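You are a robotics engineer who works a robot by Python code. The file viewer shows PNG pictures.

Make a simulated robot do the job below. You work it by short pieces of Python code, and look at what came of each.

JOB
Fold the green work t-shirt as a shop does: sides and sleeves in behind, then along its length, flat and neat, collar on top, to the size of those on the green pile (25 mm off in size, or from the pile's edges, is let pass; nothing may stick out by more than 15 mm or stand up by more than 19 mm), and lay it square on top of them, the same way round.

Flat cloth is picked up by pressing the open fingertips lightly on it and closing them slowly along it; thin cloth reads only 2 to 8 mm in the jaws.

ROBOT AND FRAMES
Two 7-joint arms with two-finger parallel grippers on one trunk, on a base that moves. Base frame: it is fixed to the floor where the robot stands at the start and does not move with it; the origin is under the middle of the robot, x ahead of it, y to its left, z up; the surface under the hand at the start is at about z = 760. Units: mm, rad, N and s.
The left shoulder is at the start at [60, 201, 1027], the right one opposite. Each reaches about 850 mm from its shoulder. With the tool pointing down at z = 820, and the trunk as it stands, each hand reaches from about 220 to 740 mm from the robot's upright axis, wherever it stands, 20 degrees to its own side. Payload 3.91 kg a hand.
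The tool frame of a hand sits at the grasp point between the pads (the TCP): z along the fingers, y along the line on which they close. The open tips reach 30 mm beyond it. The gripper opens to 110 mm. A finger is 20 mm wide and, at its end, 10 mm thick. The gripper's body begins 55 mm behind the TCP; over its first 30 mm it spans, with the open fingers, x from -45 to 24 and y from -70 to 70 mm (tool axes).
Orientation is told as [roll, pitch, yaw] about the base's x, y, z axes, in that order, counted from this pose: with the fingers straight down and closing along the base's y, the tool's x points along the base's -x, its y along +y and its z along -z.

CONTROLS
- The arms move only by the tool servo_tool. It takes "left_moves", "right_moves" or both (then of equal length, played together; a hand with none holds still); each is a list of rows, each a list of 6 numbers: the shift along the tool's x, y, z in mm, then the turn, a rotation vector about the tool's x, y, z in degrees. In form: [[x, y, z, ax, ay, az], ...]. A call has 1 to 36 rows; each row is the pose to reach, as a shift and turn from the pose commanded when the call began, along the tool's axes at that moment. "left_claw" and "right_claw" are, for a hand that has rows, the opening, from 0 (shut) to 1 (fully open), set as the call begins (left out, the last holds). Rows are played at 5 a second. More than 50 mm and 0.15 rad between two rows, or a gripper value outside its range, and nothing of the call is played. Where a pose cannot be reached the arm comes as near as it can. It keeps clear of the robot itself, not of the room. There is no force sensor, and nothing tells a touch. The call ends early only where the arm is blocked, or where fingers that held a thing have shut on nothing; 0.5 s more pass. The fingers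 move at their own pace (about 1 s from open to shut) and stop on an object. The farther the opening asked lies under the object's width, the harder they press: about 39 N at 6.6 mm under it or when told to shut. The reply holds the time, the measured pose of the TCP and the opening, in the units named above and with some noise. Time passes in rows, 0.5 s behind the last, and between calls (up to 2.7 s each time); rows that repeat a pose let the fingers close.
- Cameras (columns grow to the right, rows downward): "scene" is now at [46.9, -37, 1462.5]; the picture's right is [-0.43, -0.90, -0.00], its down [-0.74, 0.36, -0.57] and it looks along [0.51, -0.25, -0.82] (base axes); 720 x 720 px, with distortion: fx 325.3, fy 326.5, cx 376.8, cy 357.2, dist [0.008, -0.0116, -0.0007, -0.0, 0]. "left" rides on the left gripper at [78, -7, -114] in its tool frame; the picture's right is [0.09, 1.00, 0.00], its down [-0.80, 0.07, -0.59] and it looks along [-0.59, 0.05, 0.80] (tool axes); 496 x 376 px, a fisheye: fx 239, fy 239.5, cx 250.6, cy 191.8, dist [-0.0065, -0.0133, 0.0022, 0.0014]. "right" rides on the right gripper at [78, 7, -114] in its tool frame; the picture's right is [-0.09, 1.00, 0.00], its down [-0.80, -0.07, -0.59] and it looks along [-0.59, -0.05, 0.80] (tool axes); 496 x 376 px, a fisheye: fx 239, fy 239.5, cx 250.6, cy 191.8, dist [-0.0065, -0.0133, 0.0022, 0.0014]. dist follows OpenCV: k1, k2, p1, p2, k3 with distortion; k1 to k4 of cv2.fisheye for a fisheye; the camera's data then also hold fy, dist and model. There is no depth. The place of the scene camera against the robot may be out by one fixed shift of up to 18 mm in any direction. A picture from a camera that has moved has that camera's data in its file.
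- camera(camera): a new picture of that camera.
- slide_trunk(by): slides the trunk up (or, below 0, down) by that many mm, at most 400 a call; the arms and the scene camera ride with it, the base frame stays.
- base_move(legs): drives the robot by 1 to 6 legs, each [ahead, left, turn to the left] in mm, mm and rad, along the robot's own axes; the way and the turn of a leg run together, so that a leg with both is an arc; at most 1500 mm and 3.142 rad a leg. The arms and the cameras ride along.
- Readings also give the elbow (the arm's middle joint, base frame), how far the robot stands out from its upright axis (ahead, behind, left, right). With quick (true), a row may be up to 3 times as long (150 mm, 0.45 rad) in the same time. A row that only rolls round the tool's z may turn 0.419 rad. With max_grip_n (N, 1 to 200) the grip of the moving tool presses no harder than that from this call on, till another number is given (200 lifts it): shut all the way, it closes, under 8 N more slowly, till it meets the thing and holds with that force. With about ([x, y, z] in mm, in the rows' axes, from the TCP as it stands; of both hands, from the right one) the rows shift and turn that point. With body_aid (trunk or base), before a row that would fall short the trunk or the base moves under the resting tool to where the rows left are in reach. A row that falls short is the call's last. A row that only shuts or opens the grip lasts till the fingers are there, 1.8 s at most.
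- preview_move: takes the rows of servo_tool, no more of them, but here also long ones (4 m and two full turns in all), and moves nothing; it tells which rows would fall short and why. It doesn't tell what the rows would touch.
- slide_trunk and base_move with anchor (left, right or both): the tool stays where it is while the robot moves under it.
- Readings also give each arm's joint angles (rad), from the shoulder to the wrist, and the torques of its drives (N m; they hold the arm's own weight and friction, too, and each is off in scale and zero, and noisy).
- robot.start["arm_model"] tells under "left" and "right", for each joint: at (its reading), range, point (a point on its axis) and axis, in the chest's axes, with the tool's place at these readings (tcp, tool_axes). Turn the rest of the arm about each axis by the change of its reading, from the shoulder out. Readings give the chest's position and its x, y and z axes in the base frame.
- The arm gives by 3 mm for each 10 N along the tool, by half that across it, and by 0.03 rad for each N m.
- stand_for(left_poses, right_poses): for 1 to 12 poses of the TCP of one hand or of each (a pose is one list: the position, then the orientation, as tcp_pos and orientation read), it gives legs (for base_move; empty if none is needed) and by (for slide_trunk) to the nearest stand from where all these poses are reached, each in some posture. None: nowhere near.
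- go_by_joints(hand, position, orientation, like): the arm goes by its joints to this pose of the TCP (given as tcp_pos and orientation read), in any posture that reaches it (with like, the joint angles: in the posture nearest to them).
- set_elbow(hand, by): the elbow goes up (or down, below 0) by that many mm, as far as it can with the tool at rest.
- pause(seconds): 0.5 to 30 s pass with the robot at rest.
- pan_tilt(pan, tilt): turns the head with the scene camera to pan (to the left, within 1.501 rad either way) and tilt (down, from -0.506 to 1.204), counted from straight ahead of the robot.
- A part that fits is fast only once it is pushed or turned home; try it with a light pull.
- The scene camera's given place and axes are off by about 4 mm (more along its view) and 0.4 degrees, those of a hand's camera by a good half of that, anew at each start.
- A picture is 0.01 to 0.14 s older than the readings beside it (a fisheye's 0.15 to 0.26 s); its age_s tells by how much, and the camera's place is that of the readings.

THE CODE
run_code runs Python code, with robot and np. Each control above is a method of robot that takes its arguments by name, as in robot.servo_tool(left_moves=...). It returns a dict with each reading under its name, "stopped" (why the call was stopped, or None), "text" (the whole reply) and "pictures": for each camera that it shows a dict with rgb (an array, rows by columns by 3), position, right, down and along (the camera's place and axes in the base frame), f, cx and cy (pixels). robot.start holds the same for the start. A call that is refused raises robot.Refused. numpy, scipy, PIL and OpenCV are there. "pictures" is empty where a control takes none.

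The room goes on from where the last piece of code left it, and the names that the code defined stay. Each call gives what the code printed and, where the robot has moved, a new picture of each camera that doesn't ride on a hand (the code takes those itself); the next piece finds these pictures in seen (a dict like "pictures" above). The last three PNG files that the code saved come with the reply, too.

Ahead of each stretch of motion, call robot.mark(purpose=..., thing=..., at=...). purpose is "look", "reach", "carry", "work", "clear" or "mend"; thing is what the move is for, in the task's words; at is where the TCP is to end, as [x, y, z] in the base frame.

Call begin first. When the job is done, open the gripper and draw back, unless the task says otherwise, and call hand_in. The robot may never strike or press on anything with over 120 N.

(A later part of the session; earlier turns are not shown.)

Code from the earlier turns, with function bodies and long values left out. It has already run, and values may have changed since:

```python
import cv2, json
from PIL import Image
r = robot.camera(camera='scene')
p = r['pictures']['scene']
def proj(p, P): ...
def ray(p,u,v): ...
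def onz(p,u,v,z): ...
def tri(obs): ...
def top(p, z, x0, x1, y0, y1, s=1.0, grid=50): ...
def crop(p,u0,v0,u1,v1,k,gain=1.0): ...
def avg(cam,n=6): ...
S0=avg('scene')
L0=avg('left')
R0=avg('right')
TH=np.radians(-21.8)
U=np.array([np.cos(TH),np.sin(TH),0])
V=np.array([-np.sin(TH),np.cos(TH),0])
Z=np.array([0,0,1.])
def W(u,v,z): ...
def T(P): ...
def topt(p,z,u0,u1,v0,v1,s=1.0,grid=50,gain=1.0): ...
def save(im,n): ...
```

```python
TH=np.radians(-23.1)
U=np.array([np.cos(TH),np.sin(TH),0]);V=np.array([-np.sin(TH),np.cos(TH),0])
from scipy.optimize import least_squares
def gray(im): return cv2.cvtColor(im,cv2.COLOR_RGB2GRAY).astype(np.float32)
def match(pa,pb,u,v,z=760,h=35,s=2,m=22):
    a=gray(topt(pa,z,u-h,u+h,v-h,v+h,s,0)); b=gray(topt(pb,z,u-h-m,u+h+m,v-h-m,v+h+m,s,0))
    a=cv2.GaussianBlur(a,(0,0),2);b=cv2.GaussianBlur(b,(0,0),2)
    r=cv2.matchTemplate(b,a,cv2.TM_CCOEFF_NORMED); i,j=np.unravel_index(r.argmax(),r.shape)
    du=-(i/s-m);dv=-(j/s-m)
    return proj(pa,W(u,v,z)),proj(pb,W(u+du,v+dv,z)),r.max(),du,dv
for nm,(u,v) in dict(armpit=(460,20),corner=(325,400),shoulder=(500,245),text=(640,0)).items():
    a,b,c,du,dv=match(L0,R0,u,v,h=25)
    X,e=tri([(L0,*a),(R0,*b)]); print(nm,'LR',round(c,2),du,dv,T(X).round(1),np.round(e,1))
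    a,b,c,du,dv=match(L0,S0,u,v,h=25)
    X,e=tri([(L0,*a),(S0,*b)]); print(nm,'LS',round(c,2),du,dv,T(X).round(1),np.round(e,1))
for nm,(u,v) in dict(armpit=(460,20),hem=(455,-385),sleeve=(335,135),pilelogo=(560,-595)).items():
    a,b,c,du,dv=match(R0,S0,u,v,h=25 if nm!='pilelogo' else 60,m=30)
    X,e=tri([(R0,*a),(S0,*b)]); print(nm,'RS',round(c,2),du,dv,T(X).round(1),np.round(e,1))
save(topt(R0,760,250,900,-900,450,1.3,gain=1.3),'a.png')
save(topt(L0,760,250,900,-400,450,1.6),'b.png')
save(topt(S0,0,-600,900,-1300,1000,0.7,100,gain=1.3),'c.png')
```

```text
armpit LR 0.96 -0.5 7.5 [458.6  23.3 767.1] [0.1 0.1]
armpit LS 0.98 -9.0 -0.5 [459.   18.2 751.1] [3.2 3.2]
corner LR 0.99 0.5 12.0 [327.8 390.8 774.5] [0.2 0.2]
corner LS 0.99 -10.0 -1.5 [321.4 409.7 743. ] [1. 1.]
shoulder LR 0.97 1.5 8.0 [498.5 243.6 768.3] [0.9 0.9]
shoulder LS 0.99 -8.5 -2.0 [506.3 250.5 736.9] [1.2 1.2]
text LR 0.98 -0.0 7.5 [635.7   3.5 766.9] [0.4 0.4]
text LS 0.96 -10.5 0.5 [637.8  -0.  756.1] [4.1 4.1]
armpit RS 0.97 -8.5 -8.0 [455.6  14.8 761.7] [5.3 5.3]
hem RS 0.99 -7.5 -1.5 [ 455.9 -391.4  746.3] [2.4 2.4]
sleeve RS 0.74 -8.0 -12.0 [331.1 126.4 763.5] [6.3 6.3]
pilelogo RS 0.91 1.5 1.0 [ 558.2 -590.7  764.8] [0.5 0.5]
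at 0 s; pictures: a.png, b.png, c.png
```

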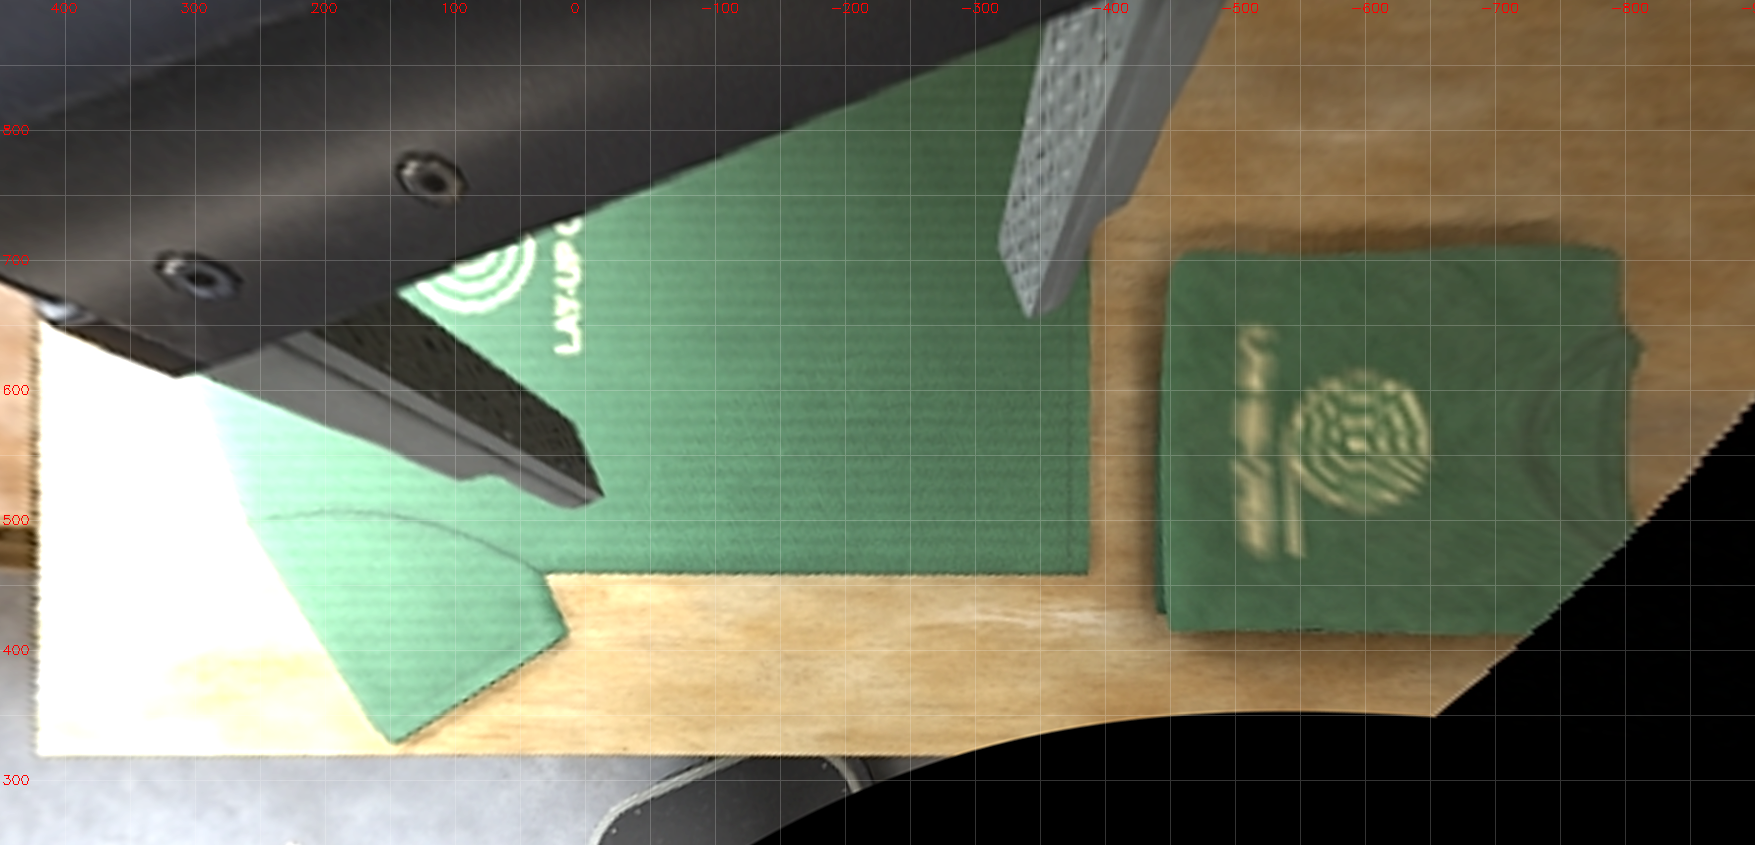

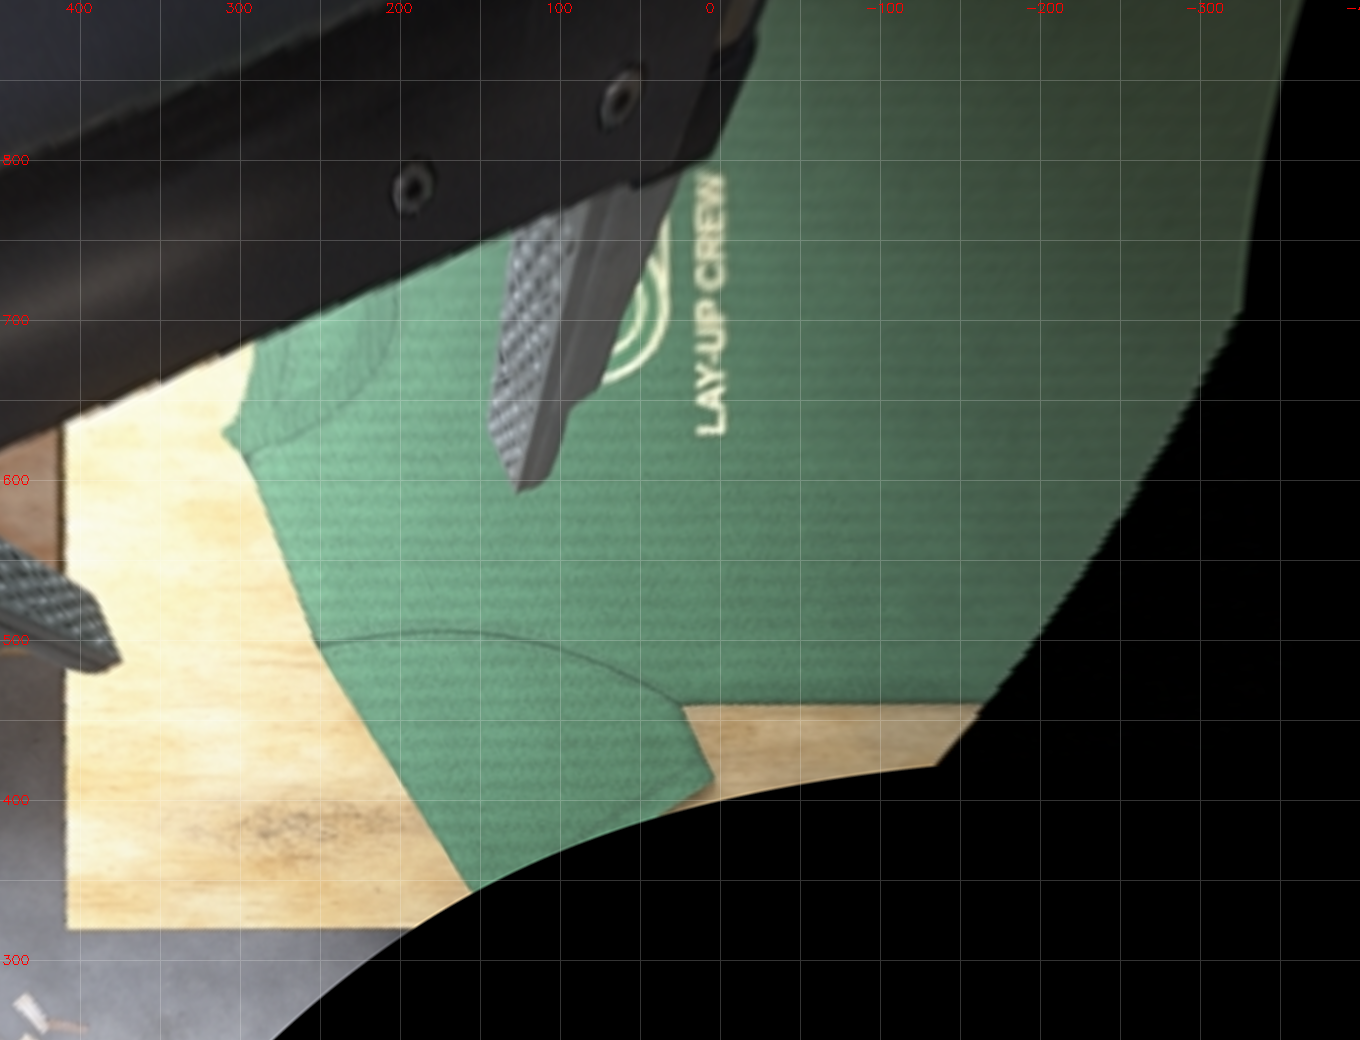

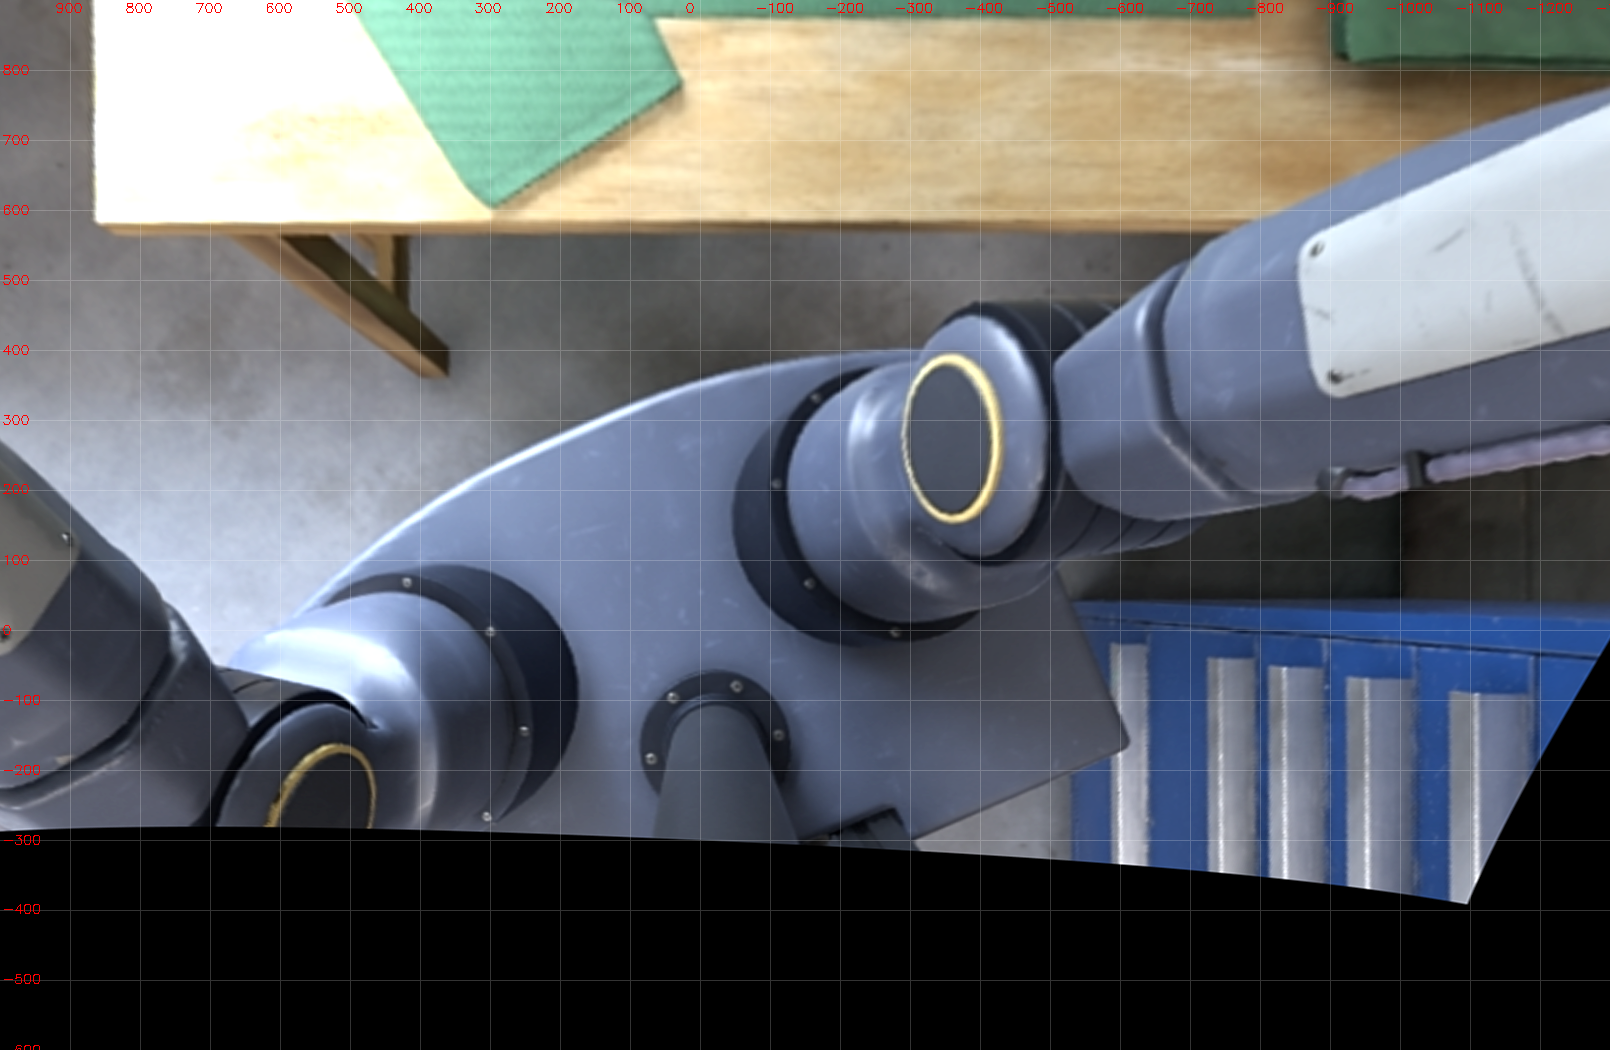

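```python
from scipy.spatial.transform import Rotation as Rot, Slerp
RD=np.diag([-1.,1,-1])
def o2R(o): return Rot.from_euler('xyz',o).as_matrix()@RD
def R2o(R): return Rot.from_matrix(R@RD.T).as_euler('xyz')
def rv(ax,deg): return Rot.from_rotvec(np.asarray(ax,float)/np.linalg.norm(ax)*np.radians(deg)).as_matrix()
RT=rv(Z,np.degrees(TH))@RD   # fingers down, closing along v, camera toward the robot
AM=robot.start['arm_model']
def fk(h,q):
    m=AM[h]; R=np.eye(3); t=np.zeros(3); pts=[];axs=[]
    for i in range(7):
        a=np.array(m['axis'][i]);a/=np.linalg.norm(a);p=np.array(m['point'][i])
        pts.append(R@p+t);axs.append(R@a)
        Ri=Rot.from_rotvec(a*(q[i]-m['at'][i])).as_matrix()
        t=R@(p-Ri@p)+t;R=R@Ri
    return R@np.array(m['tcp'])+t, R@np.array(m['tool_axes']).T, np.array(pts),np.array(axs)
def ik(h,p,R,q0,it=80):
    q=np.array(q0,float);rg=np.array(AM[h]['range'])
    for k in range(it):
        P,Rc,pts,axs=fk(h,q)
        e=np.r_[p-P,200*Rot.from_matrix(R@Rc.T).as_rotvec()]
        if np.linalg.norm(e)<0.3: break
        J=np.vstack([np.cross(axs,P-pts).T,200*axs.T])
        for _ in range(3):
            dq=J.T@np.linalg.solve(J@J.T+100*np.eye(6),e)
            bl=((q<=rg[:,0]+0.051)&(dq<0))|((q>=rg[:,1]-0.051)&(dq>0))
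            if not bl.any(): break
            J[:,bl]=0
        dq*=min(1,0.3/max(abs(dq).max(),1e-9))
        q=np.clip(q+dq,rg[:,0]+0.05,rg[:,1]-0.05)
    return q,np.linalg.norm(e)
def chest(u,v,hd,z=1026.7): return W(u,v,z),rv(Z,np.degrees(TH)+hd)
def ikw(h,p,R,ch,q0): return ik(h,ch[1].T@(p-ch[0]),ch[1].T@R,q0)
for h in ['left','right']:
    P,R,pts,axs=fk(h,AM[h]['at']); print(h,np.linalg.norm(pts[3]-pts[1]),np.linalg.norm(pts[5]-pts[3]),np.linalg.norm(P-pts[5]))
save(np.hstack([crop(R0,260,0,480,110,5,1.4),crop(L0,380,0,490,110,5,1.0)]),'a.png')
for z in (150,250,350):
    print(z,[onz(R0,u,v,z).round() for u,v in [(283,5),(290,25),(320,33),(370,38),(390,33),(398,15)]])
print(robot.start['text'])
```

```text
left 338.0072188578226 312.010528668505 205.00090243703806
right 338.0515641141156 312.067380544651 205.00090243703804
150 [array([ 109., -231.,  150.]), array([ 202., -209.,  150.]), array([237., -80., 150.]), array([239., 162., 150.]), array([197., 273., 150.]), array([ 94., 321., 150.])]
250 [array([ 124., -245.,  250.]), array([ 208., -225.,  250.]), array([ 239., -108.,  250.]), array([241., 111., 250.]), array([203., 211., 250.]), array([110., 256., 250.])]
350 [array([ 138., -259.,  350.]), array([ 214., -241.,  350.]), array([ 241., -136.,  350.]), array([243.,  60., 350.]), array([209., 150., 350.]), array([125., 190., 350.])]
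clock: 0.0
left_tcp_pos: [513.7, 14.3, 992.3]
left_orientation: [0.002, 0.0, 0.0]
left_finger_gap: 110.0
left_joint angles: [-0.539, 0.766, -0.106, 1.299, -0.253, 1.248, 0.559]
left_joint torques: [-2.7, -14.26, 1.46, -5.08, 0.2, -0.05, -0.05]
left_elbow: [261.0, 172.0, 1297.0]
right_tcp_pos: [339.6, -386.4, 1098.6]
right_orientation: [0.002, 0.0, 0.0]
right_finger_gap: 110.0
right_joint angles: [0.258, -0.07, -0.014, 1.682, -0.34, 1.438, -0.243]
right_joint torques: [-1.65, -7.07, 2.91, -5.23, 0.08, 0.11, 0.0]
right_elbow: [37.0, -311.0, 1346.0]
trunk travel left (down, up): [-471.0, 119.0]
robot x, y, heading: [0.7, -1.9, 0.001]
stands out: [560.0, 290.0, 300.0, 460.0]
chest position: [1.6, -0.9, 1026.7]
chest axes: [[1.0, 0.0, -0.0016], [0.0, 1.0, 0.0009], [0.0016, -0.0009, 1.0]]
head pan, tilt: [-0.447, 0.967]
at 0 s; pictures: a.png
```

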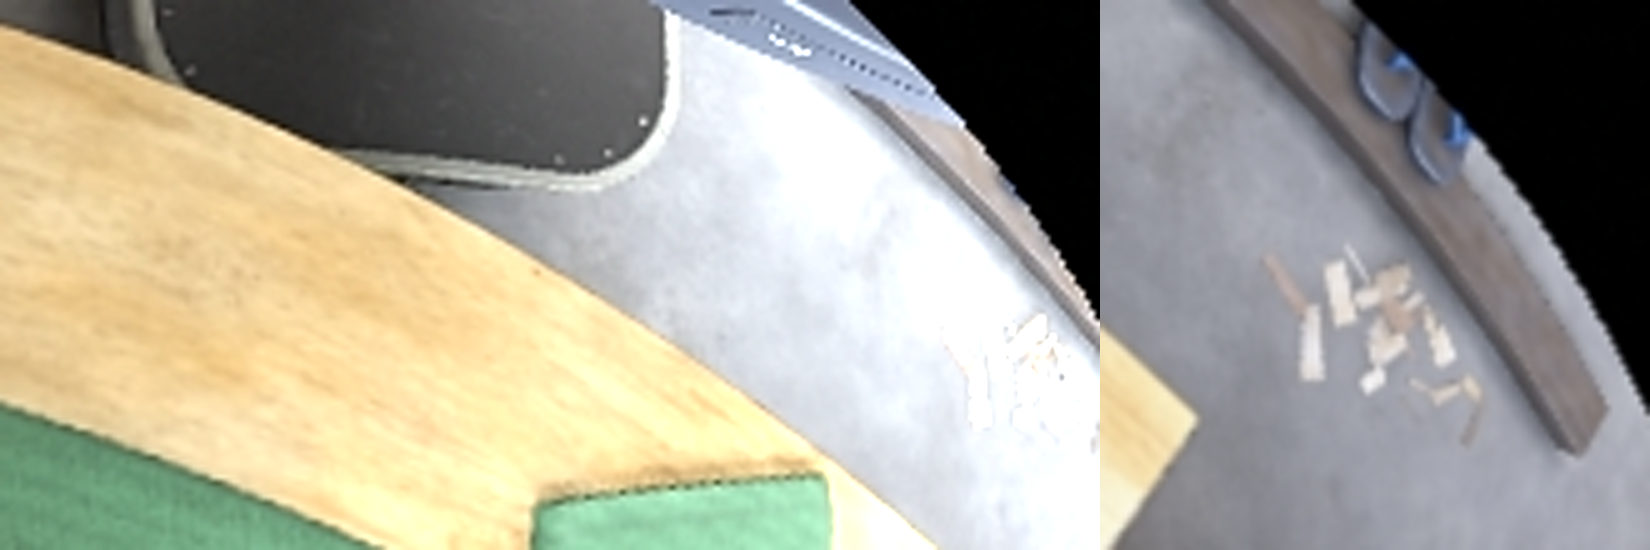

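```python
for px in [(392,2),(410,9),(430,18),(450,24)]:
    d=ray(R0,*px); print([ (R0['position']+d*((x-R0['position'][0])/d[0])).round() for x in (160,140,120)])
def ori(yaw=0,pitch=0,side=0):
    # yaw about z from RT; pitch>0: fingertips lean away (+u); side>0: fingertips lean to +v
    return rv(U,side)@rv(V,-pitch)@rv(Z,yaw)@RT
def run(h,ch,poses,q=None):
    q=AM[h]['at'] if q is None else q
    for (u,v,z),o in poses:
        q,e=ikw(h,W(u,v,z),ori(*o),ch,q); el=ch[0]+ch[1]@fk(h,q)[2][3]
        print(h[0],(u,v,z),o,'err %.0f'%e,q.round(2),T(el).round())
    return q
for cz in (1027,1120):
  print('chest',cz)
  ch=chest(20,-25,0,cz)
  for h,v,y in (('left',265,-90),('right',-365,90)):
    run(h,ch,[((570,v,900),(y,0,0)),((570,v,795),(y,0,0)),((560,v+20,1000),(y,15,0)),((500,v+40,1200),(y,40,0)),((420,v+50,1345),(y,55,0)),((300,v+60,1340),(y,50,0)),((300,v+60,1260),(y,45,0)),((500,v+60,1080),(y,20,0)),((690,v+60,900),(y,15,0))])
```

```text
[array([160., -82., 741.]), array([140., -24., 649.]), array([120.,  34., 556.])]
[array([160., -16., 717.]), array([140.,  55., 619.]), array([120., 126., 522.])]
[array([160.,  77., 681.]), array([140., 167., 577.]), array([120., 256., 472.])]
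[array([160., 134., 703.]), array([140., 235., 603.]), array([120., 335., 503.])]
chest 1027
l (570, 265, 900) (-90, 0, 0) err 0 [ 0.21  0.72  0.15  1.36 -0.51  1.09 -1.42] [ 297.  307. 1250.]
l (570, 265, 795) (-90, 0, 0) err 0 [ 0.25  0.9   0.1   1.39 -0.57  0.87 -1.38] [ 336.  310. 1201.]
l (560, 285, 1000) (-90, 15, 0) err 0 [ 0.24  0.43  0.2   1.51 -0.5   0.96 -1.45] [ 215.  315. 1304.]
l (500, 305, 1200) (-90, 40, 0) err 0 [ 0.31 -0.06  0.27  1.58 -0.29  0.91 -1.64] [  57.  287. 1346.]
l (420, 315, 1345) (-90, 55, 0) err 0 [ 0.31 -0.33  0.24  1.44 -0.1   1.04 -1.8 ] [ -28.  255. 1338.]
l (300, 325, 1340) (-90, 50, 0) err 0 [ 0.29 -0.59  0.1   1.51 -0.03  1.3  -1.92] [-103.  223. 1309.]
l (300, 325, 1260) (-90, 45, 0) err 0 [ 0.29 -0.65  0.04  1.77 -0.05  1.18 -1.96] [-118.  216. 1300.]
l (500, 325, 1080) (-90, 20, 0) err 0 [ 0.41  0.15  0.29  1.6  -0.38  1.02 -1.62] [ 124.  311. 1334.]
l (690, 325, 900) (-90, 15, 0) err 0 [ 0.31  0.94  0.25  0.92 -0.57  1.02 -1.57] [ 338.  324. 1187.]
r (570, -365, 900) (90, 0, 0) err 0 [ 0.29  0.72  0.13  1.3  -0.49  1.1  -1.55] [ 291. -372. 1245.]
r (570, -365, 795) (90, 0, 0) err 0 [ 0.33  0.9   0.09  1.33 -0.53  0.89 -1.51] [ 328. -379. 1197.]
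r (560, -345, 1000) (90, 15, 0) err 0 [ 0.26  0.43  0.18  1.5  -0.47  0.96 -1.5 ] [ 214. -364. 1304.]
r (500, -325, 1200) (90, 40, 0) err 0 [ 0.23 -0.06  0.28  1.61 -0.36  0.91 -1.53] [  57. -336. 1346.]
r (420, -315, 1345) (90, 55, 0) err 0 [ 0.2  -0.34  0.32  1.5  -0.26  1.03 -1.58] [ -32. -313. 1335.]
r (300, -305, 1340) (90, 50, 0) err 0 [ 0.16 -0.62  0.28  1.59 -0.18  1.29 -1.62] [-115. -290. 1297.]
r (300, -305, 1260) (90, 45, 0) err 0 [ 0.14 -0.68  0.22  1.84 -0.18  1.18 -1.63] [-132. -287. 1285.]
r (500, -305, 1080) (90, 20, 0) err 0 [ 0.3   0.16  0.37  1.67 -0.48  1.02 -1.38] [ 128. -354. 1336.]
r (690, -305, 900) (90, 15, 0) err 0 [ 0.23  0.94  0.3   1.01 -0.68  1.   -1.39] [ 344. -353. 1194.]
chest 1120
l (570, 265, 900) (-90, 0, 0) err 0 [ 0.26  0.88  0.14  1.39 -0.6   0.9  -1.36] [ 330.  315. 1298.]
l (570, 265, 795) (-90, 0, 0) err 0 [ 0.3   1.11  0.09  1.32 -0.65  0.73 -1.34] [ 367.  313. 1232.]
l (560, 285, 1000) (-90, 15, 0) err 0 [ 0.3   0.56  0.18  1.62 -0.6   0.73 -1.37] [ 250.  326. 1370.]
l (500, 305, 1200) (-90, 40, 0) err 0 [ 0.44 -0.03  0.29  1.84 -0.29  0.61 -1.66] [  68.  289. 1439.]
l (420, 315, 1345) (-90, 55, 0) err 0 [ 0.41 -0.41  0.19  1.79  0.05  0.76 -1.96] [ -47.  233. 1429.]
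l (300, 325, 1340) (-90, 50, 0) err 0 [ 0.38 -0.71  0.02  1.87  0.08  1.06 -2.09] [-126.  190. 1389.]
l (300, 325, 1260) (-90, 45, 0) err 0 [ 0.38 -0.71 -0.04  2.08  0.05  0.93 -2.14] [-126.  190. 1389.]
l (500, 325, 1080) (-90, 20, 0) err 0 [ 0.52  0.25  0.33  1.78 -0.49  0.75 -1.55] [ 151.  329. 1413.]
l (690, 325, 900) (-90, 15, 0) err 0 [ 0.38  1.08  0.28  0.95 -0.67  0.86 -1.53] [ 356.  335. 1232.]
r (570, -365, 900) (90, 0, 0) err 0 [ 0.34  0.88  0.11  1.33 -0.54  0.92 -1.51] [ 323. -380. 1295.]
r (570, -365, 795) (90, 0, 0) err 0 [ 0.38  1.1   0.07  1.26 -0.59  0.75 -1.49] [ 358. -382. 1229.]
r (560, -345, 1000) (90, 15, 0) err 0 [ 0.3   0.56  0.14  1.61 -0.55  0.72 -1.44] [ 249. -373. 1372.]
r (500, -325, 1200) (90, 40, 0) err 0 [ 0.29 -0.03  0.24  1.87 -0.4   0.61 -1.5 ] [  67. -338. 1439.]
r (420, -315, 1345) (90, 55, 0) err 0 [ 0.24 -0.42  0.24  1.84 -0.2   0.75 -1.64] [ -57. -301. 1421.]
r (300, -305, 1340) (90, 50, 0) err 0 [ 0.18 -0.75  0.2   1.95 -0.13  1.05 -1.69] [-149. -272. 1366.]
r (300, -305, 1260) (90, 45, 0) err 0 [ 0.18 -0.76  0.14  2.17 -0.15  0.92 -1.71] [-152. -270. 1364.]
r (500, -305, 1080) (90, 20, 0) err 0 [ 0.39  0.27  0.39  1.85 -0.62  0.76 -1.27] [ 160. -369. 1416.]
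r (690, -305, 900) (90, 15, 0) err 0 [ 0.3   1.09  0.32  1.04 -0.79  0.85 -1.33] [ 364. -362. 1239.]
at 0 s; pictures: none, as the robot has not moved
```

```python
ST=robot.start
def show(r):
    for h in ('left','right'):
        R=o2R(r[h+'_orientation'])
        print(h,'uvz',T(r[h+'_tcp_pos']).round(1),'z-axis',T(R[:,2]).round(3),'y-axis',T(R[:,1]).round(3),'gap',r[h+'_finger_gap'],'q',r[h+'_joint angles'])
    b=r['robot x, y, heading']; print('base',T([b[0],b[1],0]).round(1),'hd',round(np.degrees(b[2]-TH),2),'chest z',r['chest position'][2],'t',r['clock'],'stopped',r['stopped'])
robot.mark(purpose='reach',thing='green work t-shirt',at=W(545,-10,992).round().tolist())
r=robot.base_move(legs=[[20,-29,-0.404]])
show(r); print(r['text']); LAST=r
S1=avg('scene');L1=avg('left');R1=avg('right')
save(topt(S1,765,250,1200,-1050,450,1.2),'a.png')
save(topt(R1,765,250,900,-900,450,1.3,gain=1.3),'b.png')
```

```text
left uvz [538.5 -10.7 992.1] z-axis [-0.002  0.002 -1.   ] y-axis [-0.     1.     0.002] gap 110.0 q [-0.539, 0.766, -0.106, 1.297, -0.253, 1.25, 0.559]
right uvz [ 364.3 -411.4 1098.8] z-axis [-0.002  0.002 -1.   ] y-axis [-0.     1.     0.002] gap 110.0 q [0.258, -0.07, -0.014, 1.681, -0.339, 1.44, -0.243]
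base [ 22.2 -24.6   0. ] hd 0.24 chest z 1026.7 t 1.9 stopped None
clock: 1.9
left_tcp_pos: [491.1, -221.1, 992.1]
left_orientation: [0.002, 0.002, -0.403]
left_finger_gap: 110.0
left_joint angles: [-0.539, 0.766, -0.106, 1.297, -0.253, 1.25, 0.559]
left_joint torques: [-3.23, -14.69, 1.26, -5.62, 0.24, -0.04, 0.07]
left_elbow: [320.0, 23.0, 1297.0]
right_tcp_pos: [173.7, -521.4, 1098.8]
right_orientation: [0.002, 0.002, -0.403]
right_finger_gap: 110.0
right_joint angles: [0.258, -0.07, -0.014, 1.681, -0.339, 1.44, -0.243]
right_joint torques: [-1.21, -7.06, 2.71, -5.29, 0.04, 0.13, -0.02]
right_elbow: [-75.0, -334.0, 1346.0]
trunk travel left (down, up): [-471.0, 119.0]
robot x, y, heading: [10.8, -31.3, -0.399]
stands out: [570.0, 290.0, 300.0, 460.0]
chest position: [14.2, -34.3, 1026.7]
chest axes: [[0.9199, -0.3921, -0.0016], [0.3921, 0.9199, 0.0009], [0.0012, -0.0015, 1.0]]
head pan, tilt: [-0.447, 0.967]
at 2 s; pictures: scene, a.png, b.png
```

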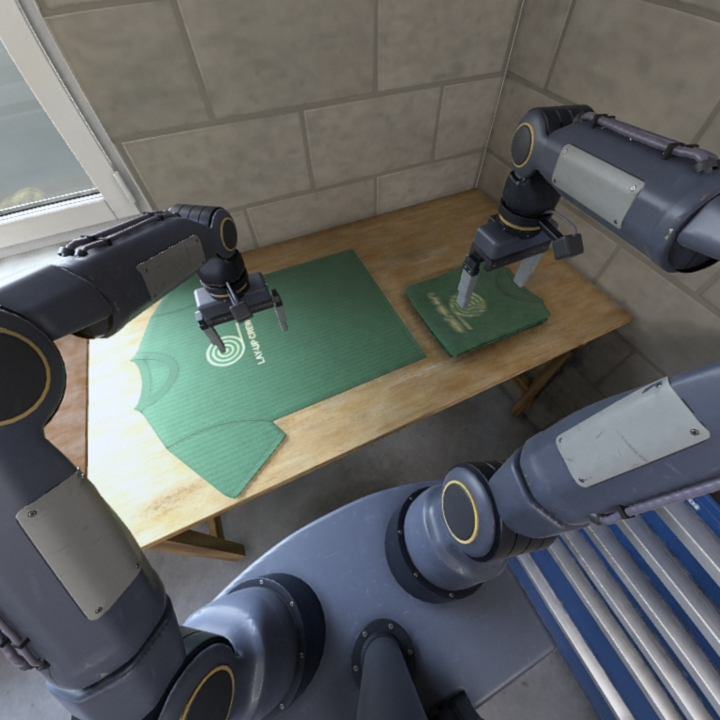

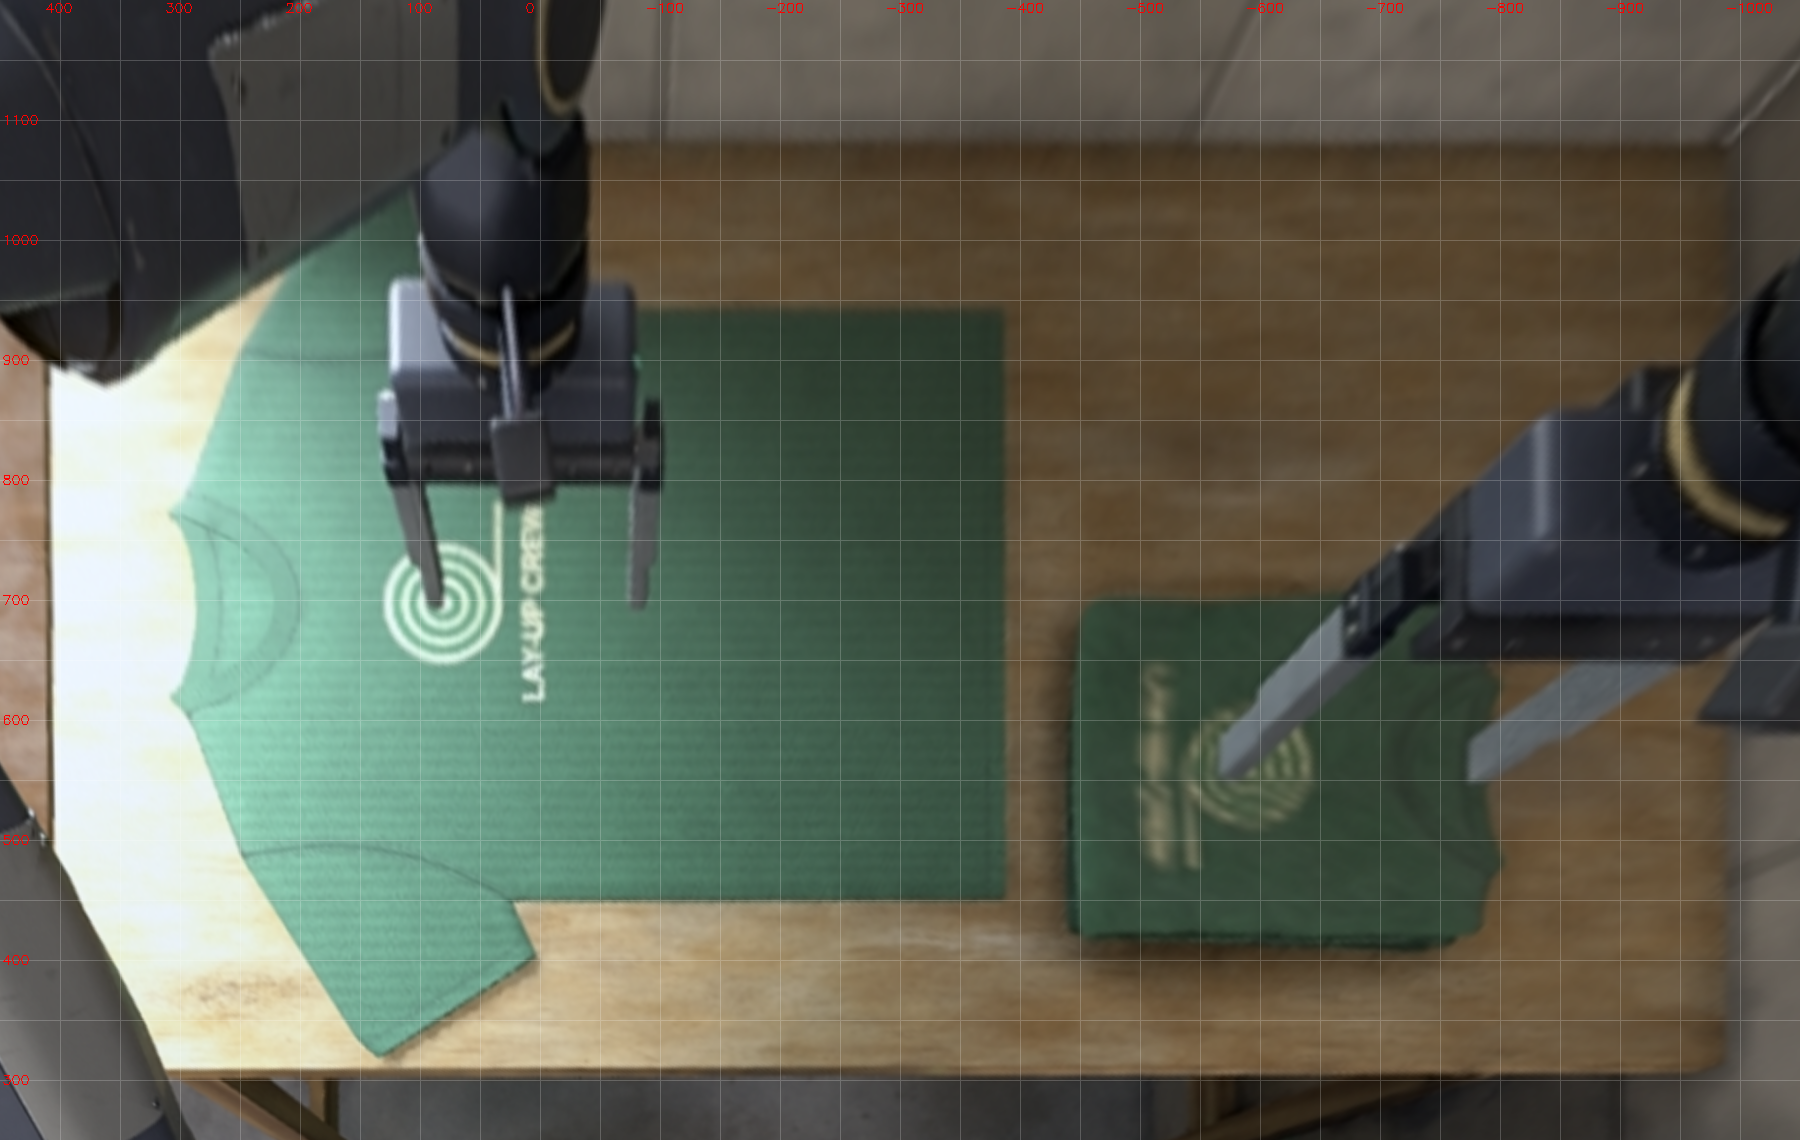

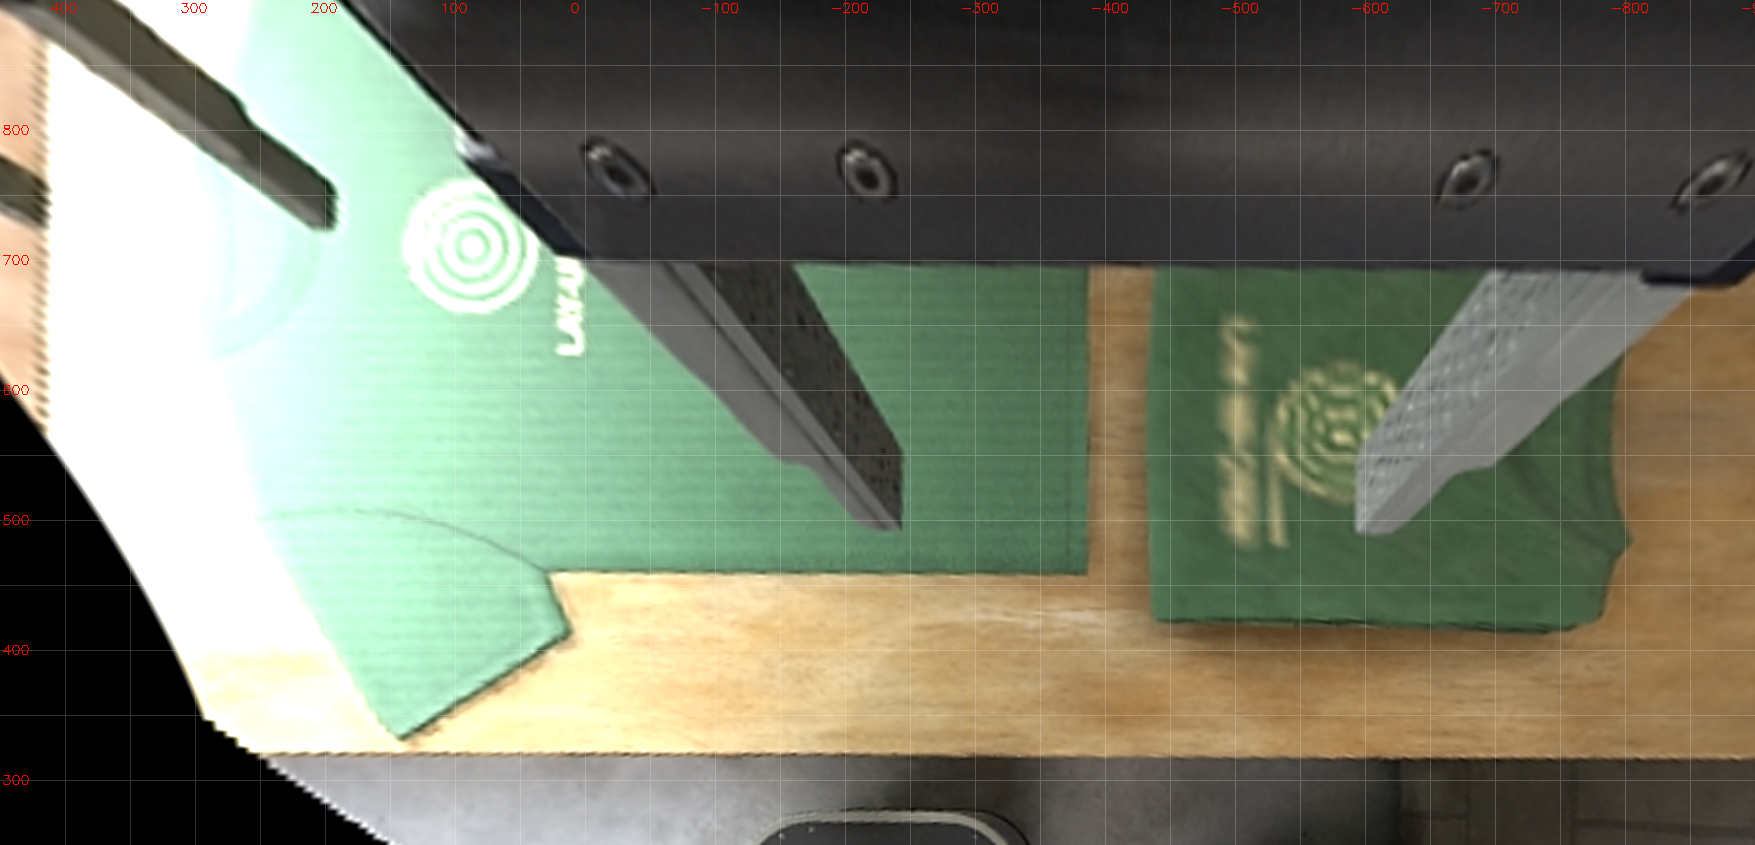

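```python
from scipy.interpolate import PchipInterpolator, CubicSpline
CMD={}
def sync(r):
    for h in ('left','right'): CMD[h]=(np.array(r[h+'_tcp_pos'],float),o2R(r[h+'_orientation']))
def rows(h,poses):
    p0,R0_=CMD[h]
    return [np.r_[R0_.T@(p-p0),np.degrees(Rot.from_matrix(R0_.T@R).as_rotvec())].round(3).tolist() for p,R in poses]
def ease(n,a=0.25,b=0.25):
    t=(np.arange(2000)+.5)/2000
    w=np.minimum(1,np.minimum(t/a if a else 1,(1-t)/b if b else 1)); c=np.r_[0,np.cumsum(w)];c/=c[-1]
    return np.interp(np.arange(1,n+1)/n,np.linspace(0,1,2001),c)
def path(h,keys,n,ts=None,a=0.25,b=0.25,start=None):
    # keys: list of (world pos, R); smooth curve from the commanded pose through them
    ks=[start or CMD[h]]+list(keys); P=np.array([k[0] for k in ks])
    if ts is None:
        d=np.r_[0,np.cumsum(np.linalg.norm(np.diff(P,axis=0),axis=1)+1e-3)]; ts=d/d[-1]
    s=ease(n,a,b); Ps=PchipInterpolator(ts,P)(s)
    Rs=Slerp(ts,Rot.from_matrix([k[1] for k in ks]))(np.clip(s,0,1)).as_matrix()
    return list(zip(Ps,Rs))
def steps(h,ps):
    ps=[CMD[h]]+ps
    return max(np.linalg.norm(b[0]-a[0]) for a,b in zip(ps,ps[1:])),max(Rot.from_matrix(a[1].T@b[1]).magnitude() for a,b in zip(ps,ps[1:]))
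def go(left=None,right=None,lc=None,rc=None,preview=False,quiet=False,**kw):
    global LAST
    a={}
    if left: a['left_moves']=rows('left',left)
    if right: a['right_moves']=rows('right',right)
    if preview:
        for h,ps in (('left',left),('right',right)):
            if ps: print(h,len(ps),'max step',np.round(steps(h,ps),3))
        print(robot.preview_move(**a)['text']); return
    if lc is not None: a['left_claw']=lc
    if rc is not None: a['right_claw']=rc
    r=robot.servo_tool(**a,**kw); LAST=r
    if left: CMD['left']=left[-1]
    if right: CMD['right']=right[-1]
    if not quiet: show(r)
    if r['stopped'] or 'short' in r['text']: print(r['text'])
    for h in CMD:
        e=np.array(r[h+'_tcp_pos'])-CMD[h][0]
        if np.linalg.norm(e)>6: print('!! off',h,T(e).round(1))
    return r
def K(u,v,z,yaw=0,pitch=0,side=0): return (W(u,v,z),ori(yaw,pitch,side))
sync(LAST)
pl=path('left',[K(570,255,860,-90)],15); pr=path('right',[K(570,-369,860,90)],15)
go(pl,pr,preview=True)
robot.mark(purpose='reach',thing='green work t-shirt',at=W(570,255,795).round().tolist())
go(pl,pr,0.45,0.45)
S2=avg('scene');L2=avg('left');R2=avg('right')
save(np.hstack([crop(L2,0,0,496,376,2),crop(R2,0,0,496,376,2)]),'a.png')
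save(np.hstack([topt(L2,764,400,750,120,420,3),topt(R2,764,400,750,-560,-260,3,gain=1.3)]),'b.png')
```

```text
left 15 max step [26.524  0.14 ]
right 15 max step [28.267  0.14 ]
every row is in reach
left uvz [568.5 255.3 860.3] z-axis [-0.003 -0.003 -1.   ] y-axis [ 1.    -0.002 -0.003] gap 49.4 q [0.222, 0.761, 0.15, 1.435, -0.546, 0.984, -1.372]
right uvz [ 569.3 -368.5  861.7] z-axis [-0.    -0.002 -1.   ] y-axis [-1.     0.004 -0.   ] gap 48.9 q [0.332, 0.749, 0.145, 1.368, -0.527, 1.011, -1.515]
base [ 22.2 -24.6   0. ] hd 0.24 chest z 1026.7 t 6.0 stopped None
at 6 s; pictures: scene, a.png, b.png
```

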